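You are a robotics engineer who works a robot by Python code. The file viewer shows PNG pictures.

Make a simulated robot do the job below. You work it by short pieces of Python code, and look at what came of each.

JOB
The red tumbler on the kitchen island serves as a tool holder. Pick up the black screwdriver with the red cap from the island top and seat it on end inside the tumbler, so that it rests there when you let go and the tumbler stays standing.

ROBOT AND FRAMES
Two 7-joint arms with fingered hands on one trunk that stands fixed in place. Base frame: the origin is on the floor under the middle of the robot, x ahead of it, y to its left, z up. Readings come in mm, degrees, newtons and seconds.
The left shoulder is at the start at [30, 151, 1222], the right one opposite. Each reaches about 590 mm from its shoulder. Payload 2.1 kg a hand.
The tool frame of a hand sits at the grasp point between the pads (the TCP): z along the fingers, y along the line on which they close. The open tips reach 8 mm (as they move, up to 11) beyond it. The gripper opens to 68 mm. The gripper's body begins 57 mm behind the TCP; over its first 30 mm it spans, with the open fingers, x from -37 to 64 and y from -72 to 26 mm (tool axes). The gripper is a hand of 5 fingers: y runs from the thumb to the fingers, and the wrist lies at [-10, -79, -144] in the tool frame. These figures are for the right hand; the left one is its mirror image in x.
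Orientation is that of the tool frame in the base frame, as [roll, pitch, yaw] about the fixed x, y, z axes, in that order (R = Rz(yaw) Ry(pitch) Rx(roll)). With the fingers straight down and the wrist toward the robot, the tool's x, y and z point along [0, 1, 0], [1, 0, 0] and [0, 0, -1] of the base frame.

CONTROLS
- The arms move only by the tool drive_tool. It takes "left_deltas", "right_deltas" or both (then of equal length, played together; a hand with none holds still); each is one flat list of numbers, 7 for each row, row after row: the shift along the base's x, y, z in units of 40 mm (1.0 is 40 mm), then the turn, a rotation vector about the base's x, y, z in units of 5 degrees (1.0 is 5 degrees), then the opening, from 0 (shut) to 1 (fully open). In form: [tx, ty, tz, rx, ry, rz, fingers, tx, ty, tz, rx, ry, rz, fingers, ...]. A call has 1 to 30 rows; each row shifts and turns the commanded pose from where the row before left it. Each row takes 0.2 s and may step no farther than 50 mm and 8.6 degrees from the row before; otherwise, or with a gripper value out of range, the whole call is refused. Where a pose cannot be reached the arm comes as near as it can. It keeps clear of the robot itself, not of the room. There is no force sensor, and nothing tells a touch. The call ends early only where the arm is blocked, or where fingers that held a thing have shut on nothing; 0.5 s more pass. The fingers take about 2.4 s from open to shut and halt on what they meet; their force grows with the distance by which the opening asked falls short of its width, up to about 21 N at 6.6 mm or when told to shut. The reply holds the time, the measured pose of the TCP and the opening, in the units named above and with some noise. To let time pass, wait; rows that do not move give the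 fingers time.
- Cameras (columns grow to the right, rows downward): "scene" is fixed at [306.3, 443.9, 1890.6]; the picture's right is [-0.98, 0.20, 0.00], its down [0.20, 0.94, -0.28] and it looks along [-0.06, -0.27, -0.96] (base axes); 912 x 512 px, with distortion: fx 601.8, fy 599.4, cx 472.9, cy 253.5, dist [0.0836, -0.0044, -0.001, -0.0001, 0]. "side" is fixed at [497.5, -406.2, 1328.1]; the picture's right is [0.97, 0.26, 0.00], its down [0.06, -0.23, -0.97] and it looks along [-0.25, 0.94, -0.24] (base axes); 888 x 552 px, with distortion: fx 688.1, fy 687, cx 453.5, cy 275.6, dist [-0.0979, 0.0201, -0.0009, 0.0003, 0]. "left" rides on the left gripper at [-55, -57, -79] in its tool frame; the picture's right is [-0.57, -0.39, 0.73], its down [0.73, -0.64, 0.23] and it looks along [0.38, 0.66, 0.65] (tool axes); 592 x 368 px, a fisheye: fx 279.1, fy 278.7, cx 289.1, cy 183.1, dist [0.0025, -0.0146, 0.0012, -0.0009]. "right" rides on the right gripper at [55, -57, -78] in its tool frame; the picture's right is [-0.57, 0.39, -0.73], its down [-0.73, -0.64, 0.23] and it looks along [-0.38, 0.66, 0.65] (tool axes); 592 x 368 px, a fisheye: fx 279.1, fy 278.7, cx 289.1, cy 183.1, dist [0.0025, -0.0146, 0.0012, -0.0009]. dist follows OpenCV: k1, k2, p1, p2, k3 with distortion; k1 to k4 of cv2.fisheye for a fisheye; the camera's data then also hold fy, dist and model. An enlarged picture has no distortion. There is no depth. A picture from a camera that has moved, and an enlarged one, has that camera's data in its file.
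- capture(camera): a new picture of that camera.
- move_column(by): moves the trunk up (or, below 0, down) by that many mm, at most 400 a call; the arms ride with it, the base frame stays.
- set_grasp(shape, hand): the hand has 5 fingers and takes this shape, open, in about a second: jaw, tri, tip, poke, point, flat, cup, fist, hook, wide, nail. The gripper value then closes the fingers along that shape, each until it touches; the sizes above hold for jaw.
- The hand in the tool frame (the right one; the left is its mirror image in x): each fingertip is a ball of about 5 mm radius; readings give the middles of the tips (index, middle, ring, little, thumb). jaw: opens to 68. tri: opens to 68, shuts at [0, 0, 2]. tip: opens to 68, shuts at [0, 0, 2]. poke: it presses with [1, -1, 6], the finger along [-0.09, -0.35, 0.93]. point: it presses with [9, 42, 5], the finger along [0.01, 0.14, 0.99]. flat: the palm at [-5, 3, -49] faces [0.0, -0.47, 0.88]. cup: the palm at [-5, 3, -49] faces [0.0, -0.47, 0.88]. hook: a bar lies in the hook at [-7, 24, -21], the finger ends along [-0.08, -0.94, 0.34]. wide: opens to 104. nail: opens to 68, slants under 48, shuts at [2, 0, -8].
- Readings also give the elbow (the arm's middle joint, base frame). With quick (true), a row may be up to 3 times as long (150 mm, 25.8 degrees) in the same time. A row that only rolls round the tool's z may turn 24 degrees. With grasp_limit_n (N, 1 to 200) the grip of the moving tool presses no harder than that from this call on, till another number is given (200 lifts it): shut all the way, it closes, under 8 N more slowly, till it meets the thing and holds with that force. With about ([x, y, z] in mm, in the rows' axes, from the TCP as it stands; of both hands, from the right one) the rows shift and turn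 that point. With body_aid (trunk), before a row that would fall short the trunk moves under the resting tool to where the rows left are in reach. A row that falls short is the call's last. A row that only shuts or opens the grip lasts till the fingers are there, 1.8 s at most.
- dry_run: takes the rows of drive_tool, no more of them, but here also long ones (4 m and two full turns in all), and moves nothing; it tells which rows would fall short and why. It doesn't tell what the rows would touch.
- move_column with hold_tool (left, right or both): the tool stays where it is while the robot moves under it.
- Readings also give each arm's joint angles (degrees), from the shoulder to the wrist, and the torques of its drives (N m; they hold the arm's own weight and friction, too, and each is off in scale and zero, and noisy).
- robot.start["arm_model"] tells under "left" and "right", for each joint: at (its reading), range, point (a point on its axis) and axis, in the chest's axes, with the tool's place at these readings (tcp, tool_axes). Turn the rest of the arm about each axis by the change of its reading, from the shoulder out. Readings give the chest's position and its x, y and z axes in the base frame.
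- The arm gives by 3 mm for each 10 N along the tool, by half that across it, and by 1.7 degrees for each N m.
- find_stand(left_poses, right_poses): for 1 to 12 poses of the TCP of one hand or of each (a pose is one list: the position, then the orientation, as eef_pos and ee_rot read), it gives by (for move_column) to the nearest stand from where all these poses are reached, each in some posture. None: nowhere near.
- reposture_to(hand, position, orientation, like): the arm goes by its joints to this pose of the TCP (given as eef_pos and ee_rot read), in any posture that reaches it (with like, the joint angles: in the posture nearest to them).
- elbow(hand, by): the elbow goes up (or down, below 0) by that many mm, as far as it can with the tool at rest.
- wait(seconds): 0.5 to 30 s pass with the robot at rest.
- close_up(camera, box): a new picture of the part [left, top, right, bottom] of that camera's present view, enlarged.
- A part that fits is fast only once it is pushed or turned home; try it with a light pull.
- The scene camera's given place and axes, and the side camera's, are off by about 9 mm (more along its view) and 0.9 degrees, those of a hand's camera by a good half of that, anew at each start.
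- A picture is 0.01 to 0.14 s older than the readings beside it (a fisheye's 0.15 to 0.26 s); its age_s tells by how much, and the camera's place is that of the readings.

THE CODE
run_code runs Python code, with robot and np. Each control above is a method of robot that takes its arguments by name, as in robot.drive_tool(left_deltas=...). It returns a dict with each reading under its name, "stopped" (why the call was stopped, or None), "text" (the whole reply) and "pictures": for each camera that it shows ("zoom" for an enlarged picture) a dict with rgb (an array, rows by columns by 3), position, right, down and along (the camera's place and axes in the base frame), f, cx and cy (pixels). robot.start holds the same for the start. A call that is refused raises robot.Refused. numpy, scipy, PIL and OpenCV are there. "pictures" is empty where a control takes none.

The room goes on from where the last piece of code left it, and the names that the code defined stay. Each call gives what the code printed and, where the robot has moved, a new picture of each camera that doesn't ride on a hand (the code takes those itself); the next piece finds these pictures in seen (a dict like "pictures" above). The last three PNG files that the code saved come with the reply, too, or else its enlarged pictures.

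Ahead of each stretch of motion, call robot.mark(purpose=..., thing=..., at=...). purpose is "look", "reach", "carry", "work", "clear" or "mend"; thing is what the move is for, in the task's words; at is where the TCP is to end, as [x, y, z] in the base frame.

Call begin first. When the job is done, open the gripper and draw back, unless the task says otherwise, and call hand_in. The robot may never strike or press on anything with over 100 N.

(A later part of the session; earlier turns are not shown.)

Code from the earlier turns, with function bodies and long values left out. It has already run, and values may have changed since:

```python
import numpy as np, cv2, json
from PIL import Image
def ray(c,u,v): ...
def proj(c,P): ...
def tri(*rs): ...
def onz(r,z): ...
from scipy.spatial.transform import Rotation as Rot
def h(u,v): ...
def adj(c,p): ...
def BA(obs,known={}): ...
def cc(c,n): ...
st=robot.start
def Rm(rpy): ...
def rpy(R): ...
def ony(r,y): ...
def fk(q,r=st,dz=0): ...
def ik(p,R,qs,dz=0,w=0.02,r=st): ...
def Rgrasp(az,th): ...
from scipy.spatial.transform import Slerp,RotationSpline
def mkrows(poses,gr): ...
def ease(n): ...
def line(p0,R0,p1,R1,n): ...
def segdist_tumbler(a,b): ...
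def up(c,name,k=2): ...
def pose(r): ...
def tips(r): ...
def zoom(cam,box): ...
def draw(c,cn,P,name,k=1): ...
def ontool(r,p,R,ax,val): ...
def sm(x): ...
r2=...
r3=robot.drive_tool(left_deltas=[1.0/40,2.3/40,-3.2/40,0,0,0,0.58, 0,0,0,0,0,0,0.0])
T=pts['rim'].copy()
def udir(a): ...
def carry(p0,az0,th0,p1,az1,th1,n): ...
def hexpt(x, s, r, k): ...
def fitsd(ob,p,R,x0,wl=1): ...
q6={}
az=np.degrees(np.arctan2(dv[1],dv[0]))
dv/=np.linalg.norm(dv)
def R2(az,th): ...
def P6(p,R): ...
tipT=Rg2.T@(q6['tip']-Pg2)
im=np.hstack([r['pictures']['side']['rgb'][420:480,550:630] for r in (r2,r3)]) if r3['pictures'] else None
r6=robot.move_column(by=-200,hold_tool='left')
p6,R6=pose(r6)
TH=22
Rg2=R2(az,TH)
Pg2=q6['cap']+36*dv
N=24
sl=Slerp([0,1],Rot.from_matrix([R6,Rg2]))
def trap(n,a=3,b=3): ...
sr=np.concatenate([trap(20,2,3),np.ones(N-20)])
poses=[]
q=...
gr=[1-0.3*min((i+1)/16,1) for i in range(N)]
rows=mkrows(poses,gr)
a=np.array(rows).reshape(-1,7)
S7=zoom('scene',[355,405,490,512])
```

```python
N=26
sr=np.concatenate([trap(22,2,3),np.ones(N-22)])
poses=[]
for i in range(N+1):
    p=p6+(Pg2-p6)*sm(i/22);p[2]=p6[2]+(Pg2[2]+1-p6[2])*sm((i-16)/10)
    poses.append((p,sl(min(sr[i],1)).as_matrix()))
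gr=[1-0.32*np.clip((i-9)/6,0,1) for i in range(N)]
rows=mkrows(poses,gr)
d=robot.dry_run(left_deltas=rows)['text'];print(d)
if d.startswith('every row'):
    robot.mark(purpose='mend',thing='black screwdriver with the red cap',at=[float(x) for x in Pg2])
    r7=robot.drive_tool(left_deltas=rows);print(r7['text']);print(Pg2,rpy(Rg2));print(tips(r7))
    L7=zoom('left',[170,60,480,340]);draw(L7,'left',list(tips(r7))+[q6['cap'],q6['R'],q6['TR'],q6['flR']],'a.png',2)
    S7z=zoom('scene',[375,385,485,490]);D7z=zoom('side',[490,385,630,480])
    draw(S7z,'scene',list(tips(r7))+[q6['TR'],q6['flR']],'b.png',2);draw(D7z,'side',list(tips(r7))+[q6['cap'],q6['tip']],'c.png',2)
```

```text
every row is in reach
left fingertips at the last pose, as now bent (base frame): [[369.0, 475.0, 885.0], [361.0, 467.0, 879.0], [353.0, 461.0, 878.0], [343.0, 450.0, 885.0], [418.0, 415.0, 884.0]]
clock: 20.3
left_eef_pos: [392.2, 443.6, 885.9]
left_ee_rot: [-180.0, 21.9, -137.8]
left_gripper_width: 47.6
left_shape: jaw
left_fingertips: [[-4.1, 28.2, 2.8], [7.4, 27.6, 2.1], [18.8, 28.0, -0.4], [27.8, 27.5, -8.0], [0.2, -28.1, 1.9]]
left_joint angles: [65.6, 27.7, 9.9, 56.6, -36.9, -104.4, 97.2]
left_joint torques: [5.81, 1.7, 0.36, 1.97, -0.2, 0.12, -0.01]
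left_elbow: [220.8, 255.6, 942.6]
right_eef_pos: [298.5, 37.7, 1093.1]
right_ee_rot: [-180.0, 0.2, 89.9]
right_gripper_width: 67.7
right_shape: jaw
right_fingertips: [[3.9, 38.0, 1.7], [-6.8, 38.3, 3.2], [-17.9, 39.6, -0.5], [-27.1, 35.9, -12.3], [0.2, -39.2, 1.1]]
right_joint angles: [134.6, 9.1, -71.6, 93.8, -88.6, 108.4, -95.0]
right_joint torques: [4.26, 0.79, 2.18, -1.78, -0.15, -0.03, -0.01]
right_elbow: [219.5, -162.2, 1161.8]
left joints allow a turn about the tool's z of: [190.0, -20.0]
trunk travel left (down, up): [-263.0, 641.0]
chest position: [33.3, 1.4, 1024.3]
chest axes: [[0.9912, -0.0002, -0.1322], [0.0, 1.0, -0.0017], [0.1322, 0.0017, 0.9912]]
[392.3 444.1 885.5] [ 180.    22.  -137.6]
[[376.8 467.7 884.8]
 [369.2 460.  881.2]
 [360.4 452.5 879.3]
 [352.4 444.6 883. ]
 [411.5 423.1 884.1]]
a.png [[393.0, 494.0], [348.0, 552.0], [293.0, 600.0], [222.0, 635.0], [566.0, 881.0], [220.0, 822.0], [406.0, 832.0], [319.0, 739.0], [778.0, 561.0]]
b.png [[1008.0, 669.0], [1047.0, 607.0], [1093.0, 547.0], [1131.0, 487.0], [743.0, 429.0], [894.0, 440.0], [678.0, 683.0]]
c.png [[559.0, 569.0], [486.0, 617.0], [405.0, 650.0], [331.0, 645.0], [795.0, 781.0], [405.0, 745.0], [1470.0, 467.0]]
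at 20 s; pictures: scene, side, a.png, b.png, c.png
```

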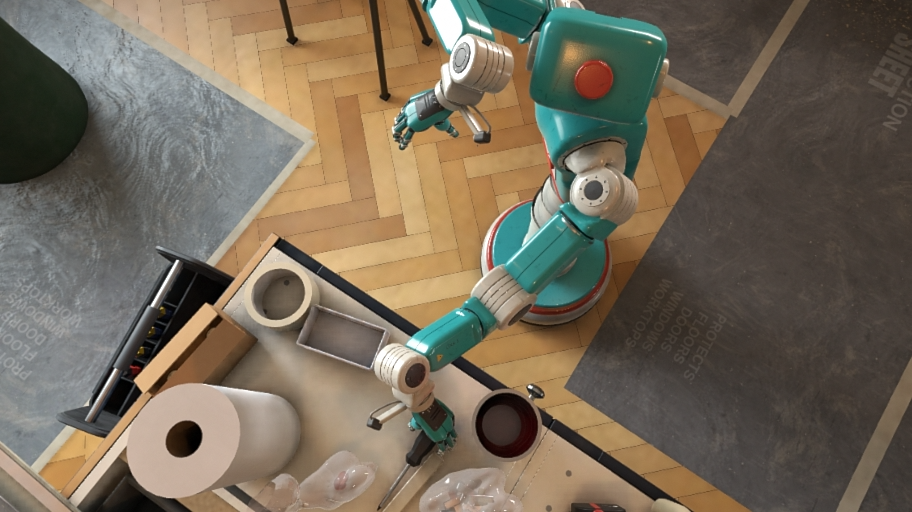

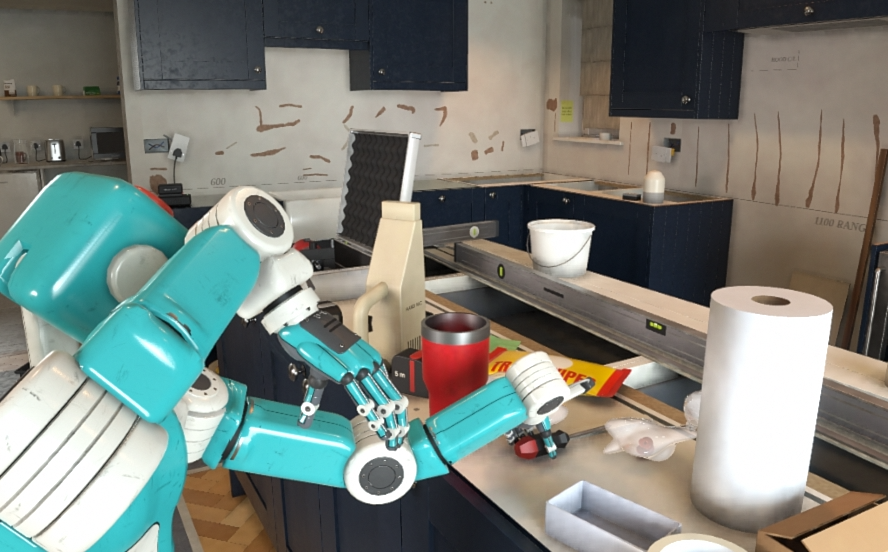

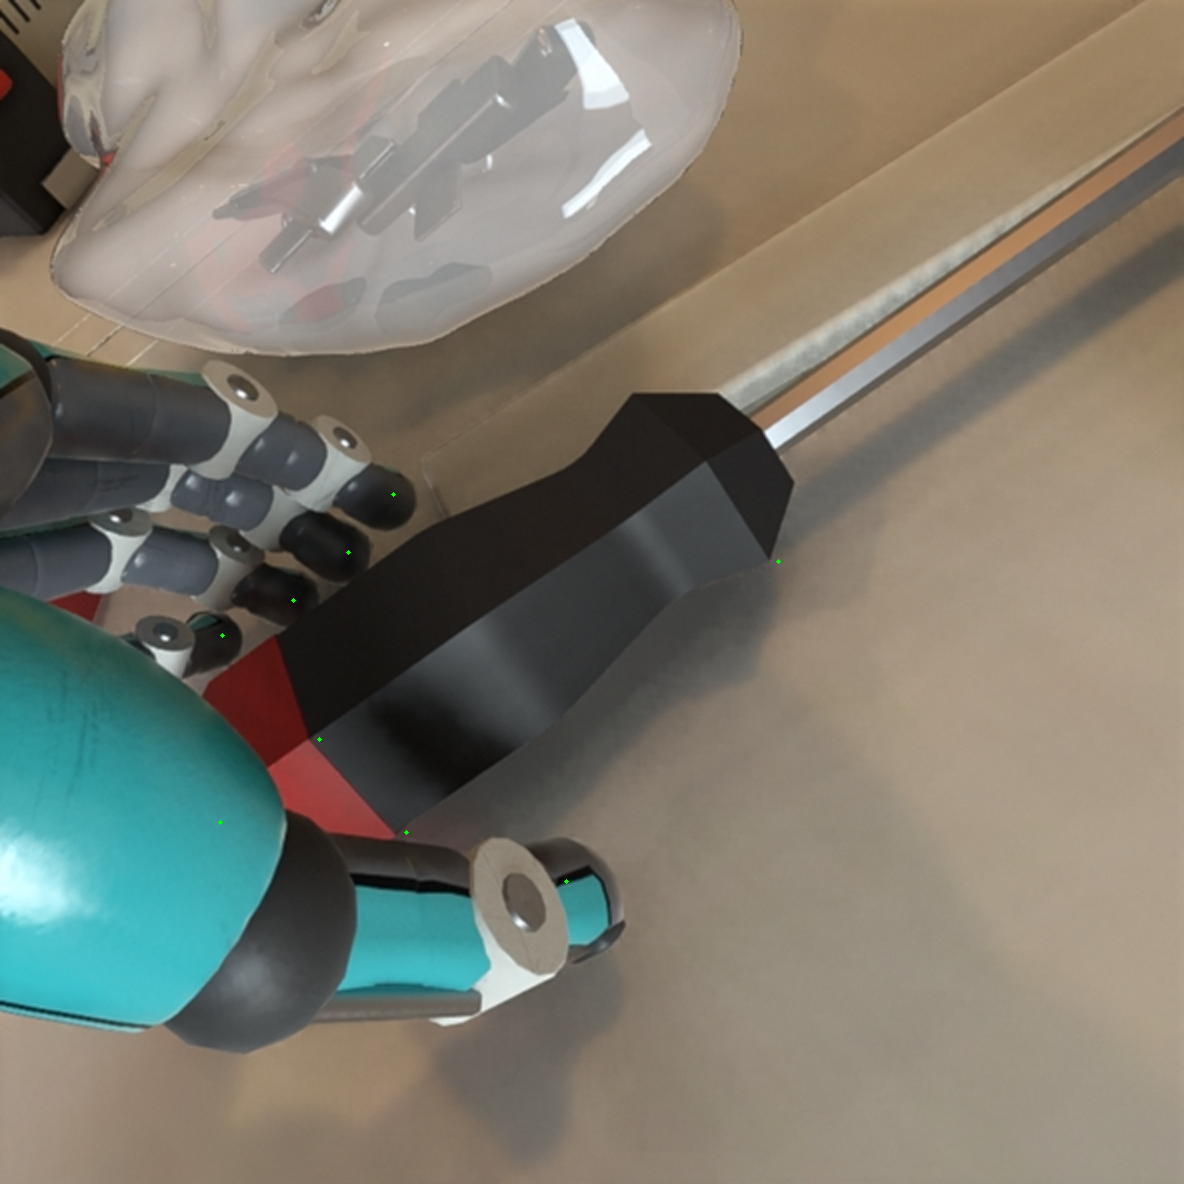

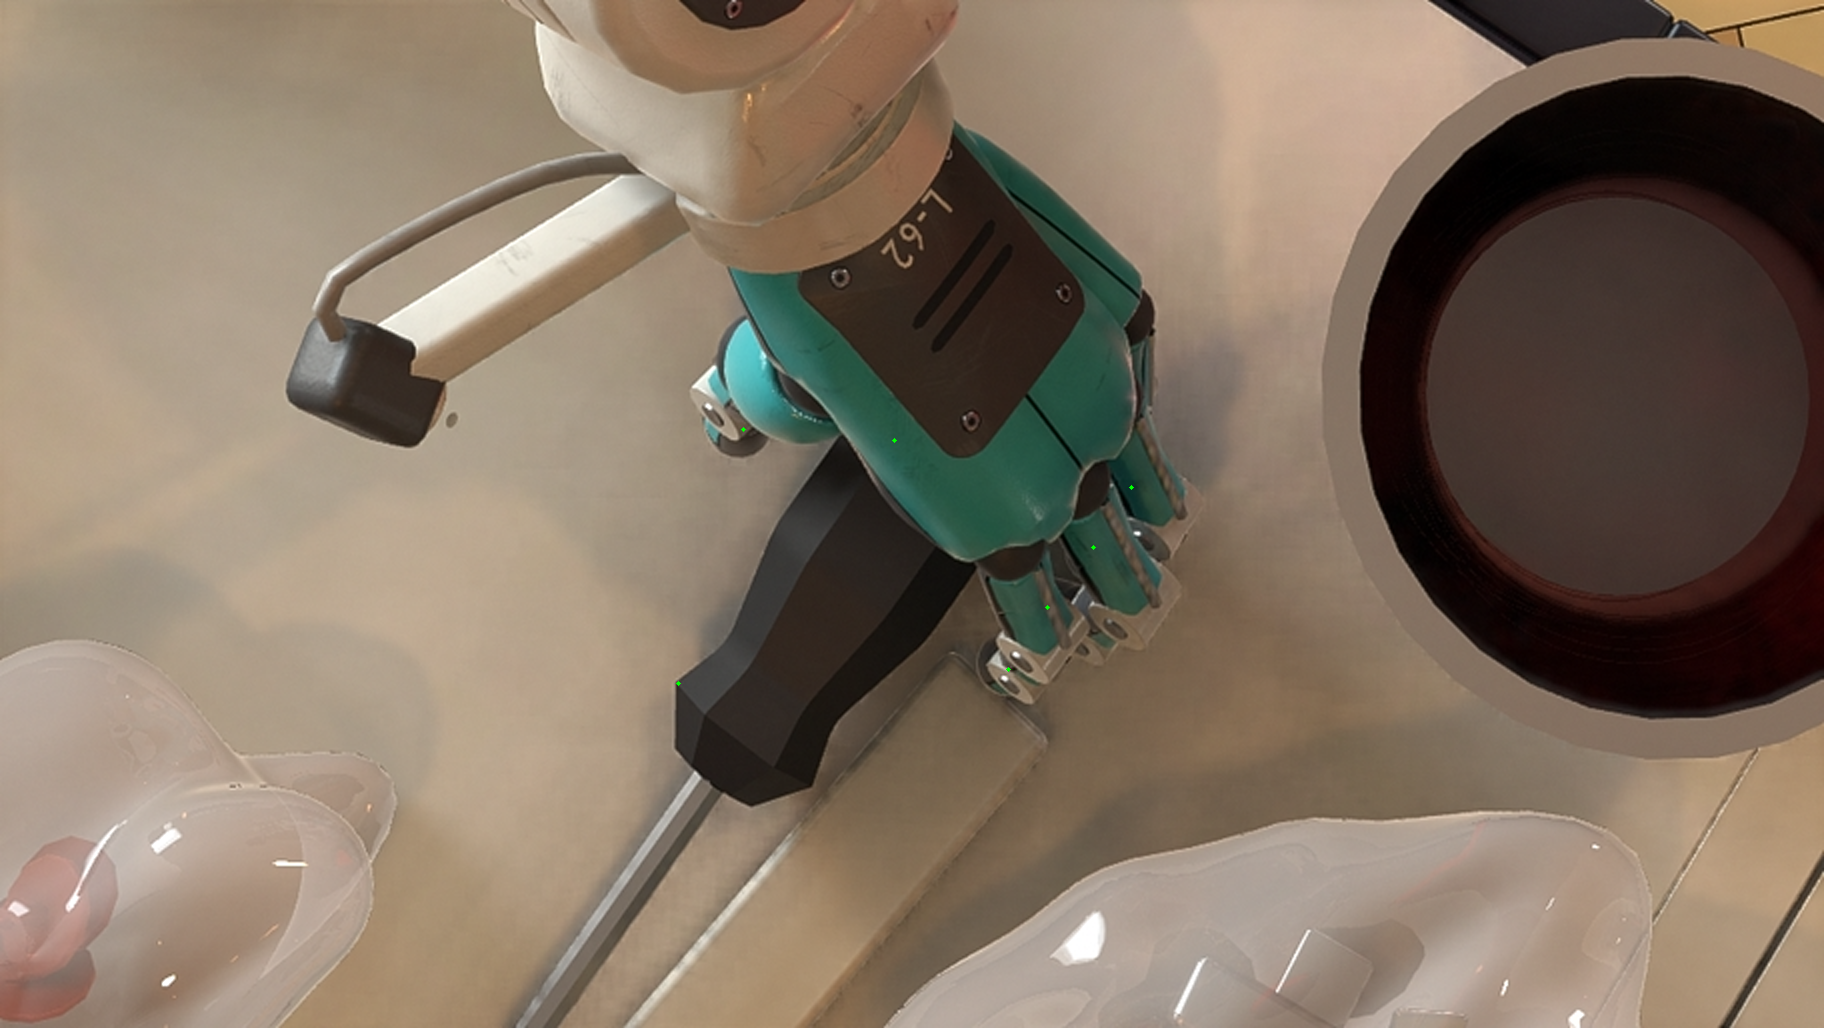

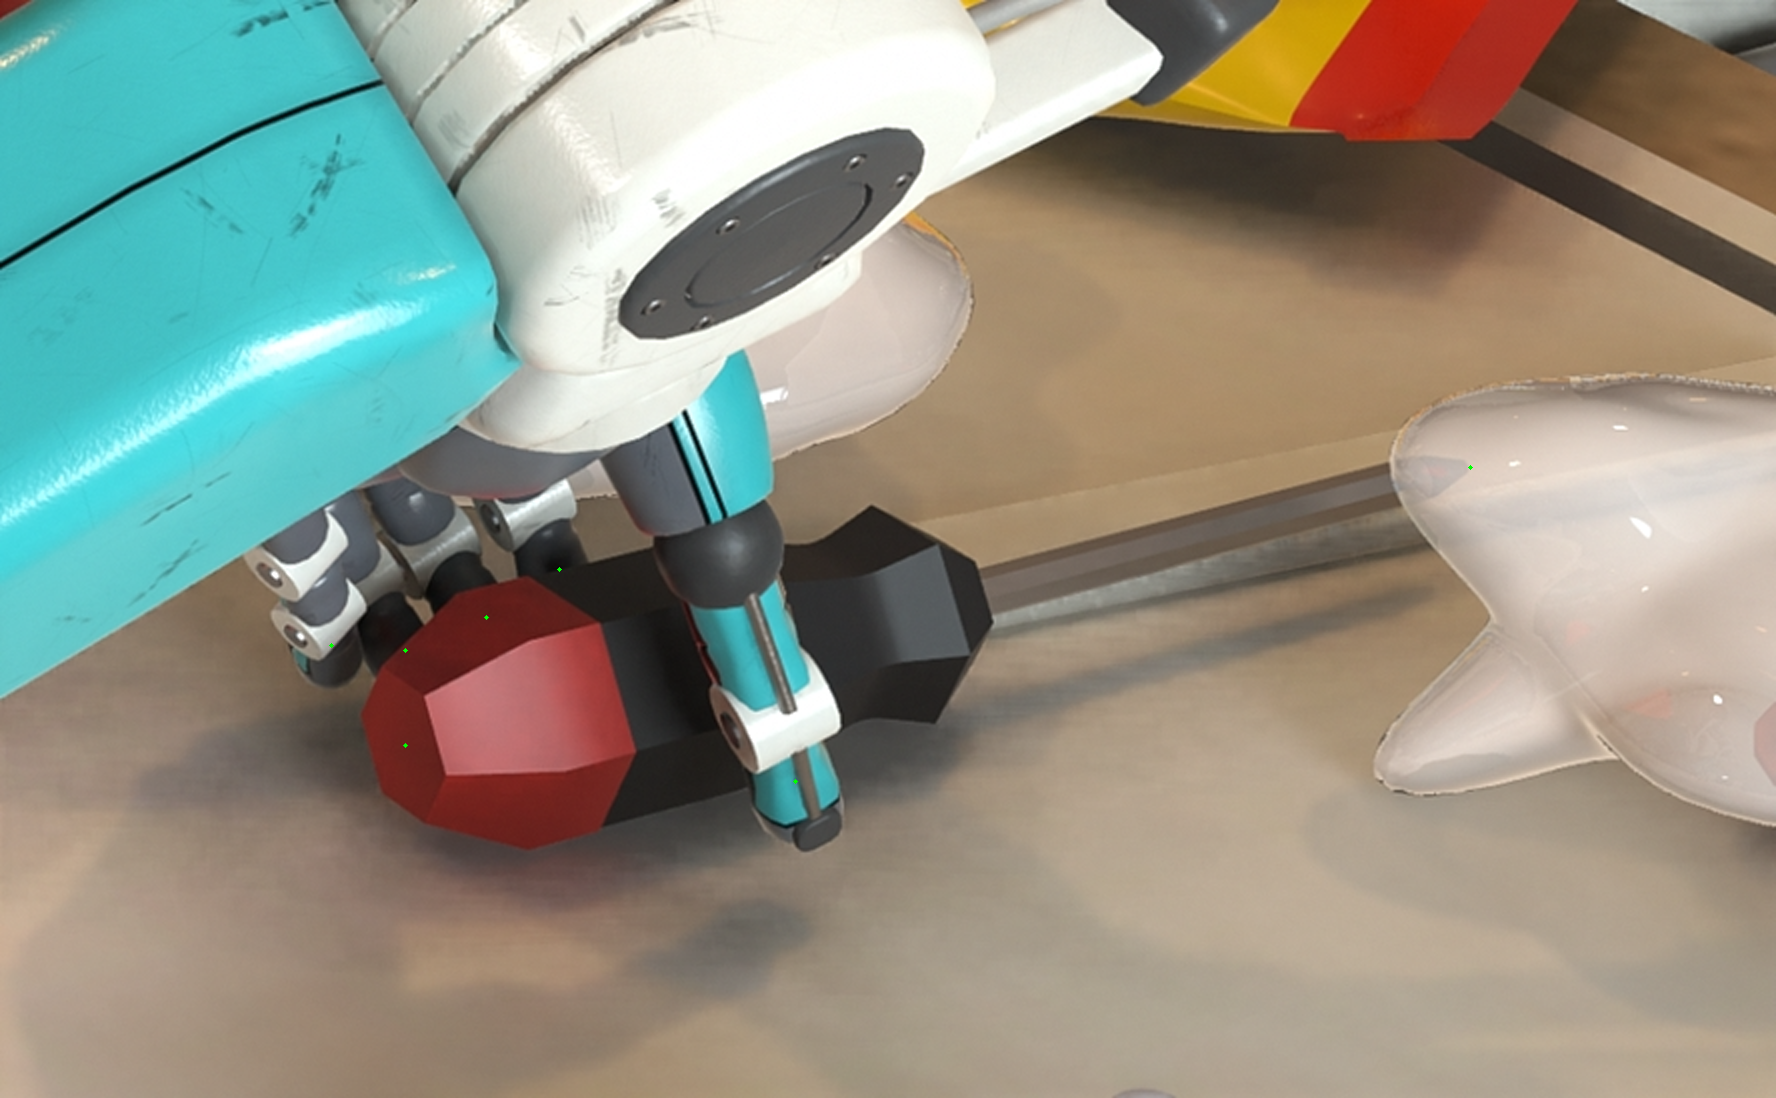

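```python
r8=robot.drive_tool(left_deltas=[0,0,-1.2/40,0,0,0,0.6, 0,0,0,0,0,0,0.0],grasp_limit_n=9)
def brief(r):
    print(r['stopped'],r['clock'],r['left_eef_pos'],r['left_ee_rot'],r['left_gripper_width'],'\n',r['left_fingertips'],'\n',r['left_joint angles'],r['left_joint torques'],r['left_elbow'],r['chest position'])
brief(r8);print(tips(r8))
L8=zoom('left',[170,60,480,340]);draw(L8,'left',list(tips(r8))+[q6['cap'],q6['R'],q6['TR'],q6['flR']],'a.png',2)
S8z=zoom('scene',[365,395,485,512]);D8z=zoom('side',[490,385,630,480])
draw(S8z,'scene',list(tips(r8))+[q6['TR'],q6['flR'],q6['tip']],'b.png',2);draw(D8z,'side',list(tips(r8))+[q6['cap'],q6['tip'],q6['R'],q6['TR']],'c.png',2)
```

```text
None 22.3 [391.1, 444.0, 883.9] [179.9, 21.9, -137.9] 22.8 
 [[-4.2, 16.0, 2.9], [8.4, 14.8, 2.9], [18.9, 13.5, -0.8], [27.8, 27.5, -8.0], [-0.8, -18.9, 1.0]] 
 [65.3, 27.7, 10.0, 56.8, -36.9, -104.3, 97.3] [6.33, 2.13, 0.2, 1.94, -0.26, 0.12, -0.03] [223.6, 256.3, 942.5] [33.4, 1.4, 1024.3]
[[384.1 459.2 882.8]
 [376.2 450.5 878.1]
 [368.8 442.1 877.6]
 [351.3 445.1 881. ]
 [404.6 430.7 883.2]]
a.png [[433.0, 546.0], [384.0, 616.0], [326.0, 669.0], [228.0, 630.0], [531.0, 786.0], [224.0, 818.0], [413.0, 827.0], [324.0, 732.0], [792.0, 550.0]]
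b.png [[994.0, 473.0], [1030.0, 412.0], [1062.0, 355.0], [1160.0, 351.0], [850.0, 334.0], [940.0, 308.0], [746.0, 527.0], [496.0, 1015.0]]
c.png [[606.0, 623.0], [531.0, 683.0], [460.0, 711.0], [322.0, 657.0], [745.0, 750.0], [405.0, 745.0], [1470.0, 467.0], [637.0, 753.0], [600.0, 624.0]]
at 22 s; pictures: scene, side, a.png, b.png, c.png
```

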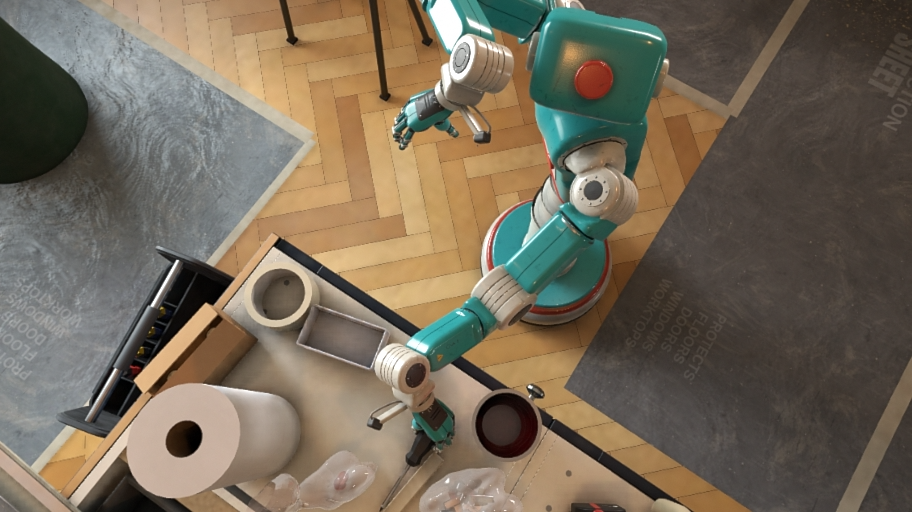

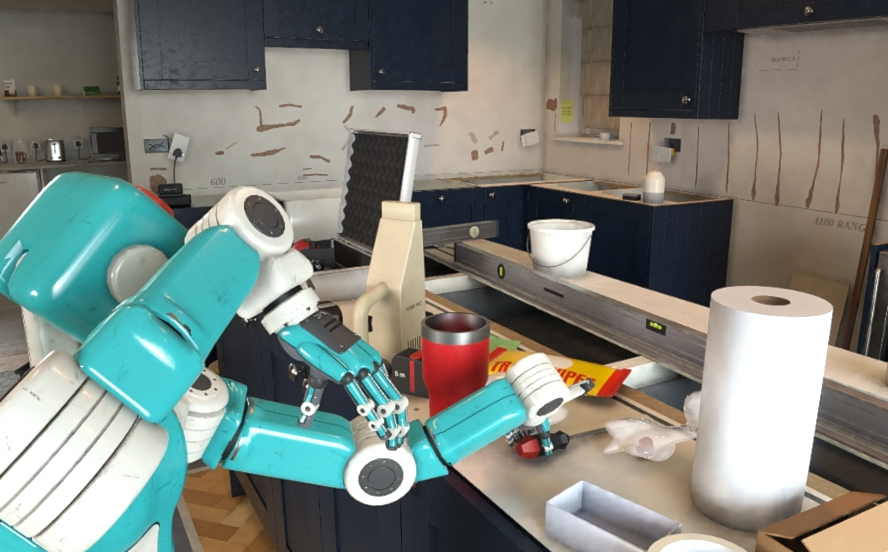

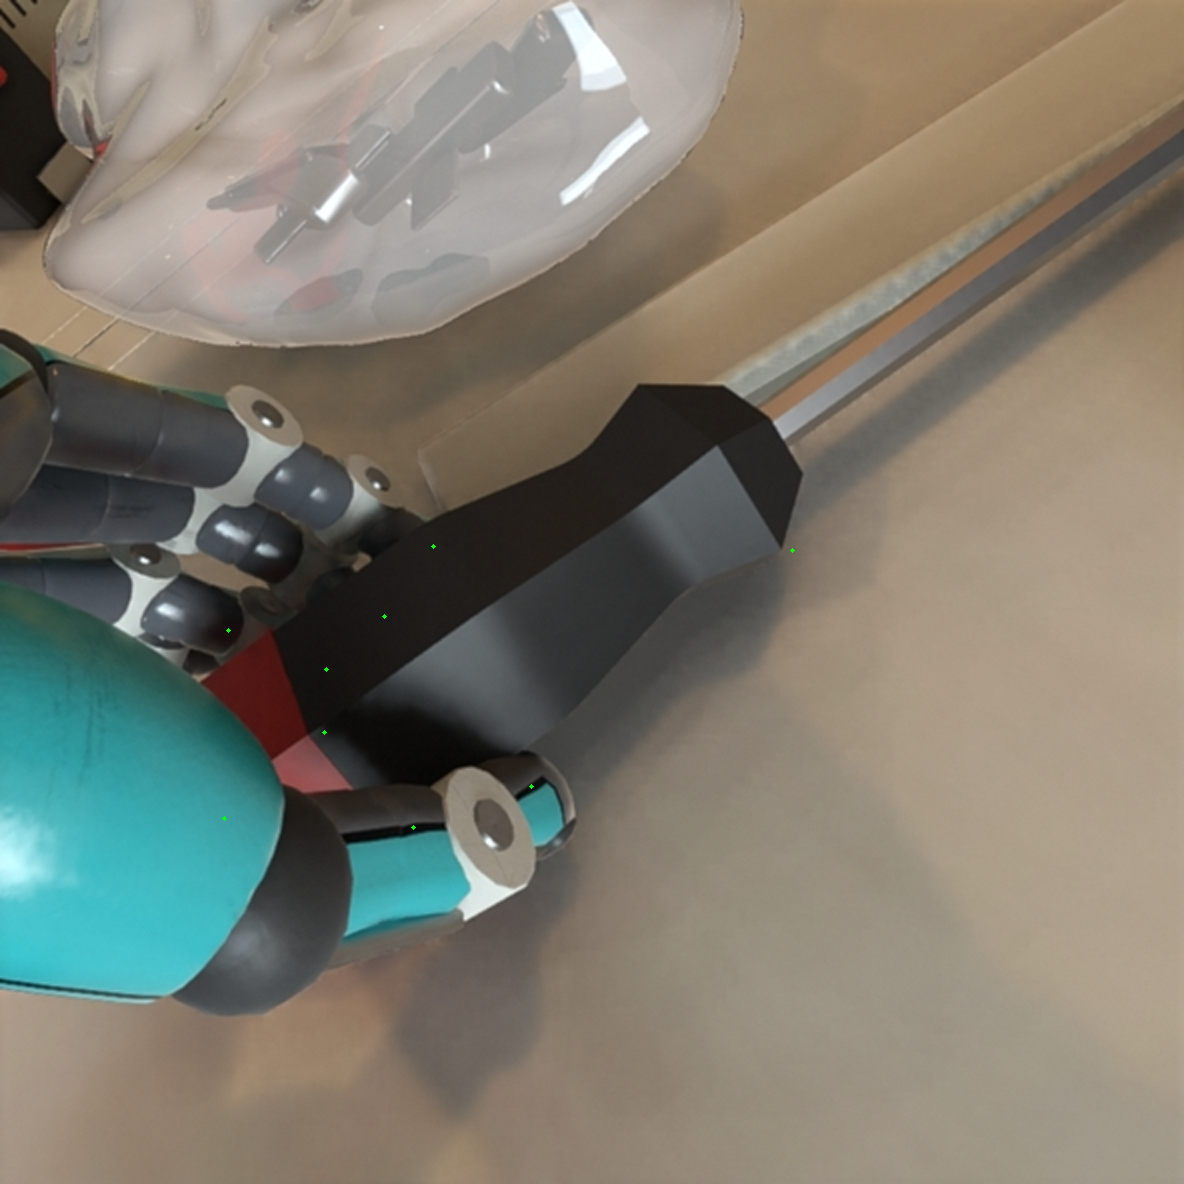

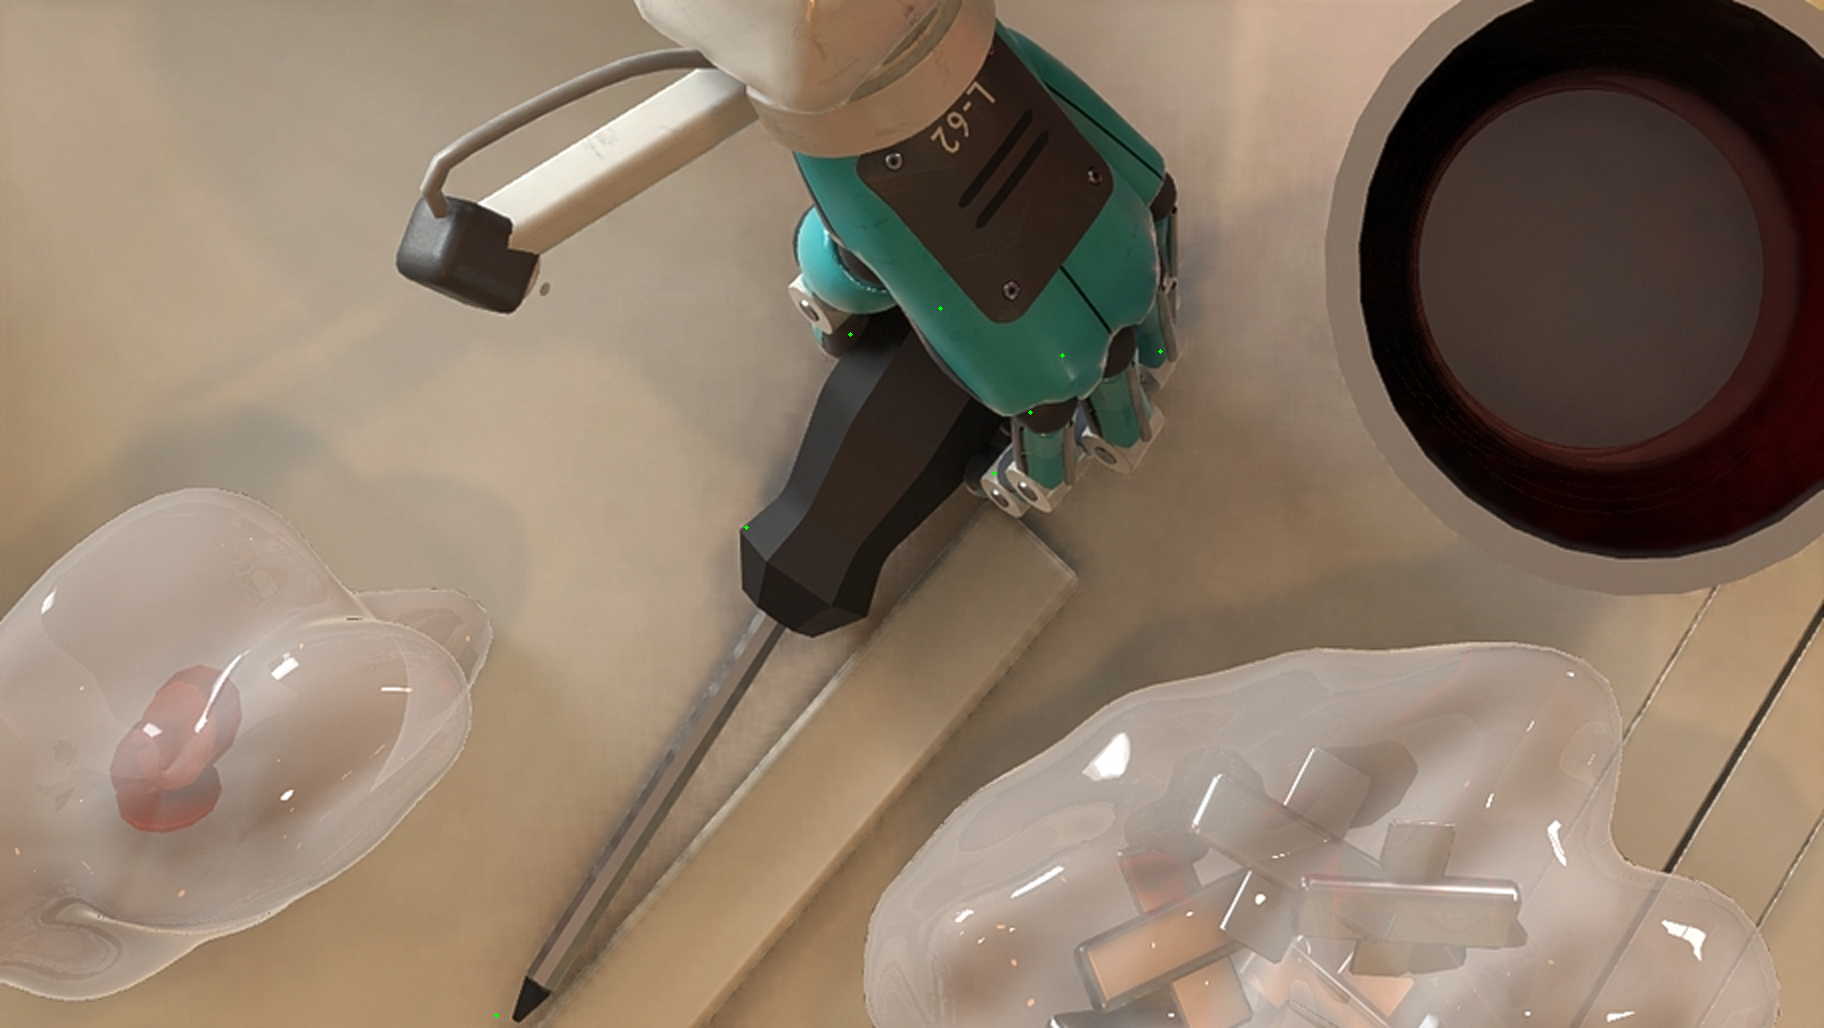

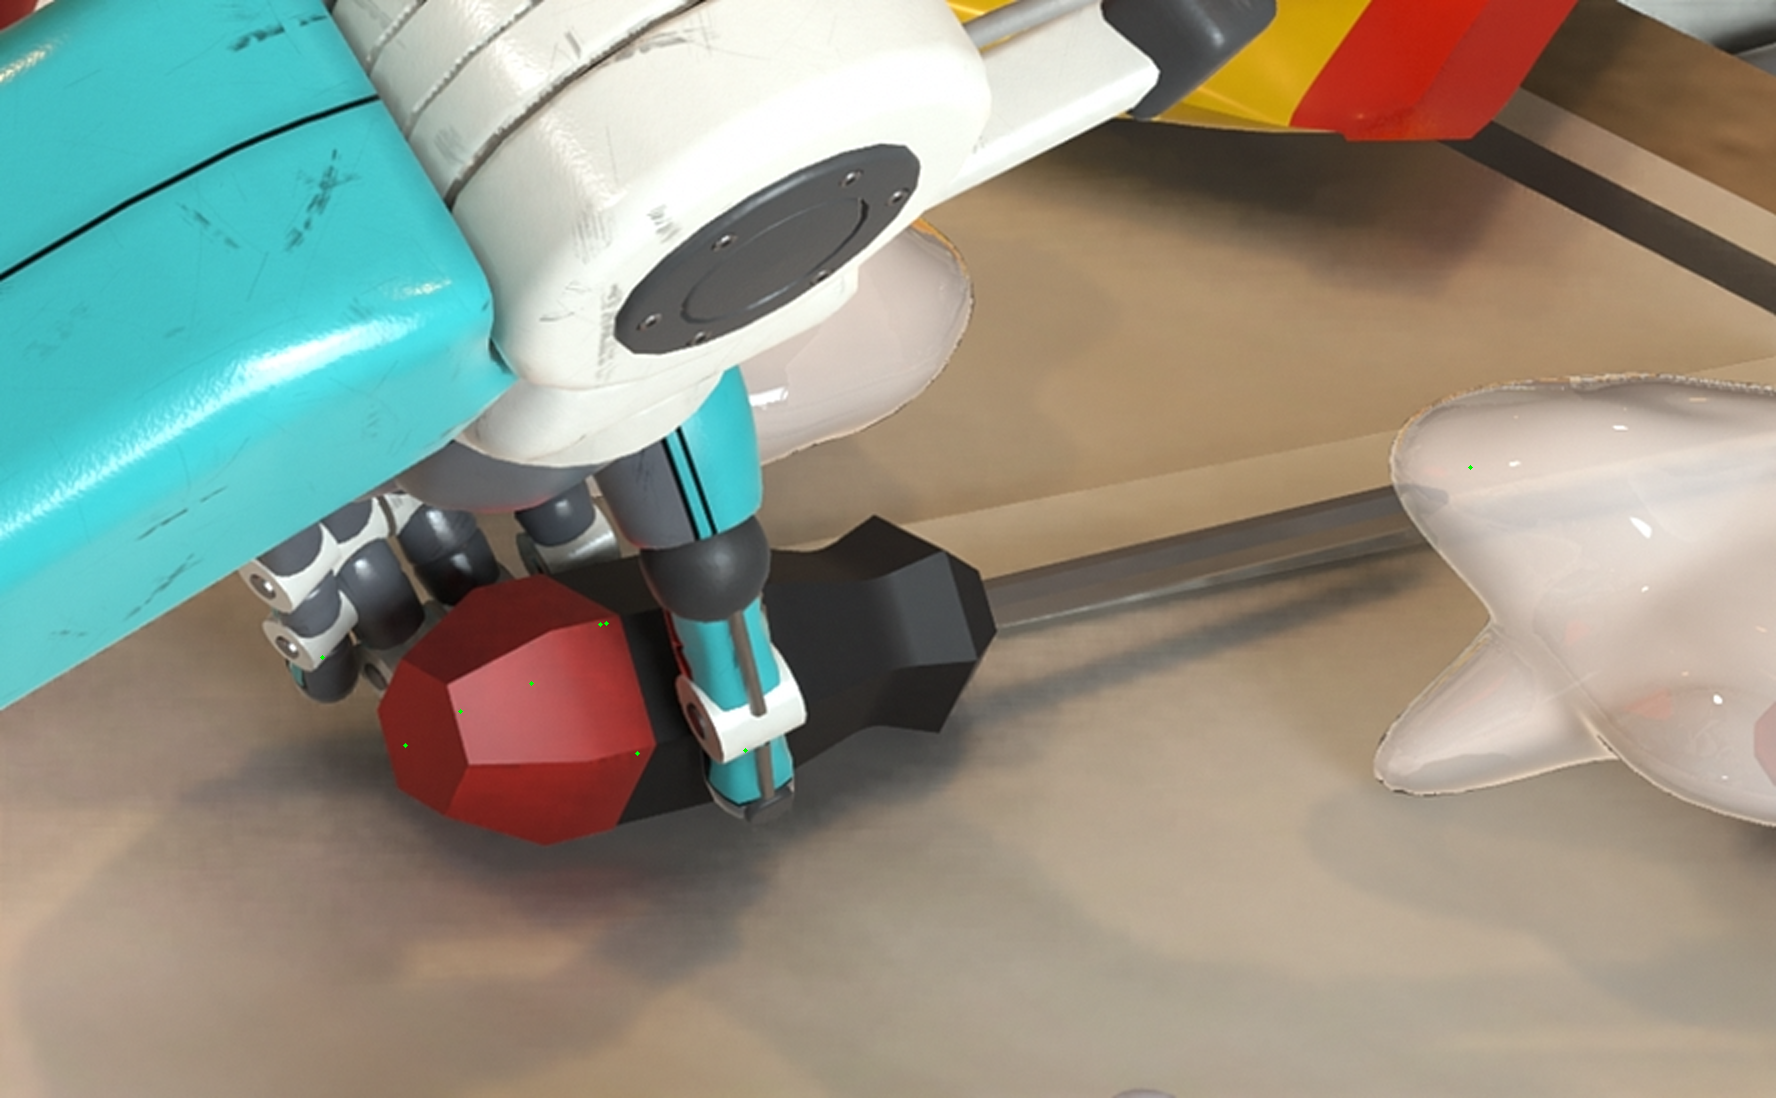

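```python
robot.mark(purpose='carry',thing='black screwdriver with the red cap',at=[float(T[0]),float(T[1]+12),float(T[2]-8)])
r9=robot.drive_tool(left_deltas=[0,0,7/40,0,0,0,0, 0,0,9/40,0,0,0,0, 0,0,9/40,0,0,0,0])
brief(r9)
L9=zoom('left',[170,60,480,340]);draw(L9,'left',list(tips(r9)),'a.png',2)
S9z=zoom('scene',[365,395,485,512]);D9z=zoom('side',[490,385,630,480])
draw(S9z,'scene',list(tips(r9)),'b.png',2);draw(D9z,'side',list(tips(r9)),'c.png',2)
```

```text
None 23.3 [390.9, 443.8, 909.2] [179.9, 21.8, -137.8] 23.1 
 [[-4.2, 16.0, 2.9], [8.4, 14.8, 2.9], [17.4, 12.4, -0.1], [27.8, 27.5, -8.0], [0.4, -20.1, 2.8]] 
 [69.4, 28.3, 8.7, 56.7, -37.9, -106.9, 94.6] [6.59, 2.39, 0.11, 2.08, -0.26, 0.18, -0.03] [227.8, 255.5, 956.5] [35.1, 1.5, 1024.9]
a.png [[437.0, 548.0], [388.0, 618.0], [342.0, 672.0], [231.0, 633.0], [546.0, 807.0]]
b.png [[985.0, 476.0], [1022.0, 414.0], [1044.0, 359.0], [1155.0, 351.0], [835.0, 327.0]]
c.png [[610.0, 434.0], [534.0, 493.0], [479.0, 522.0], [324.0, 467.0], [752.0, 577.0]]
at 23 s; pictures: scene, side, a.png, b.png, c.png
```

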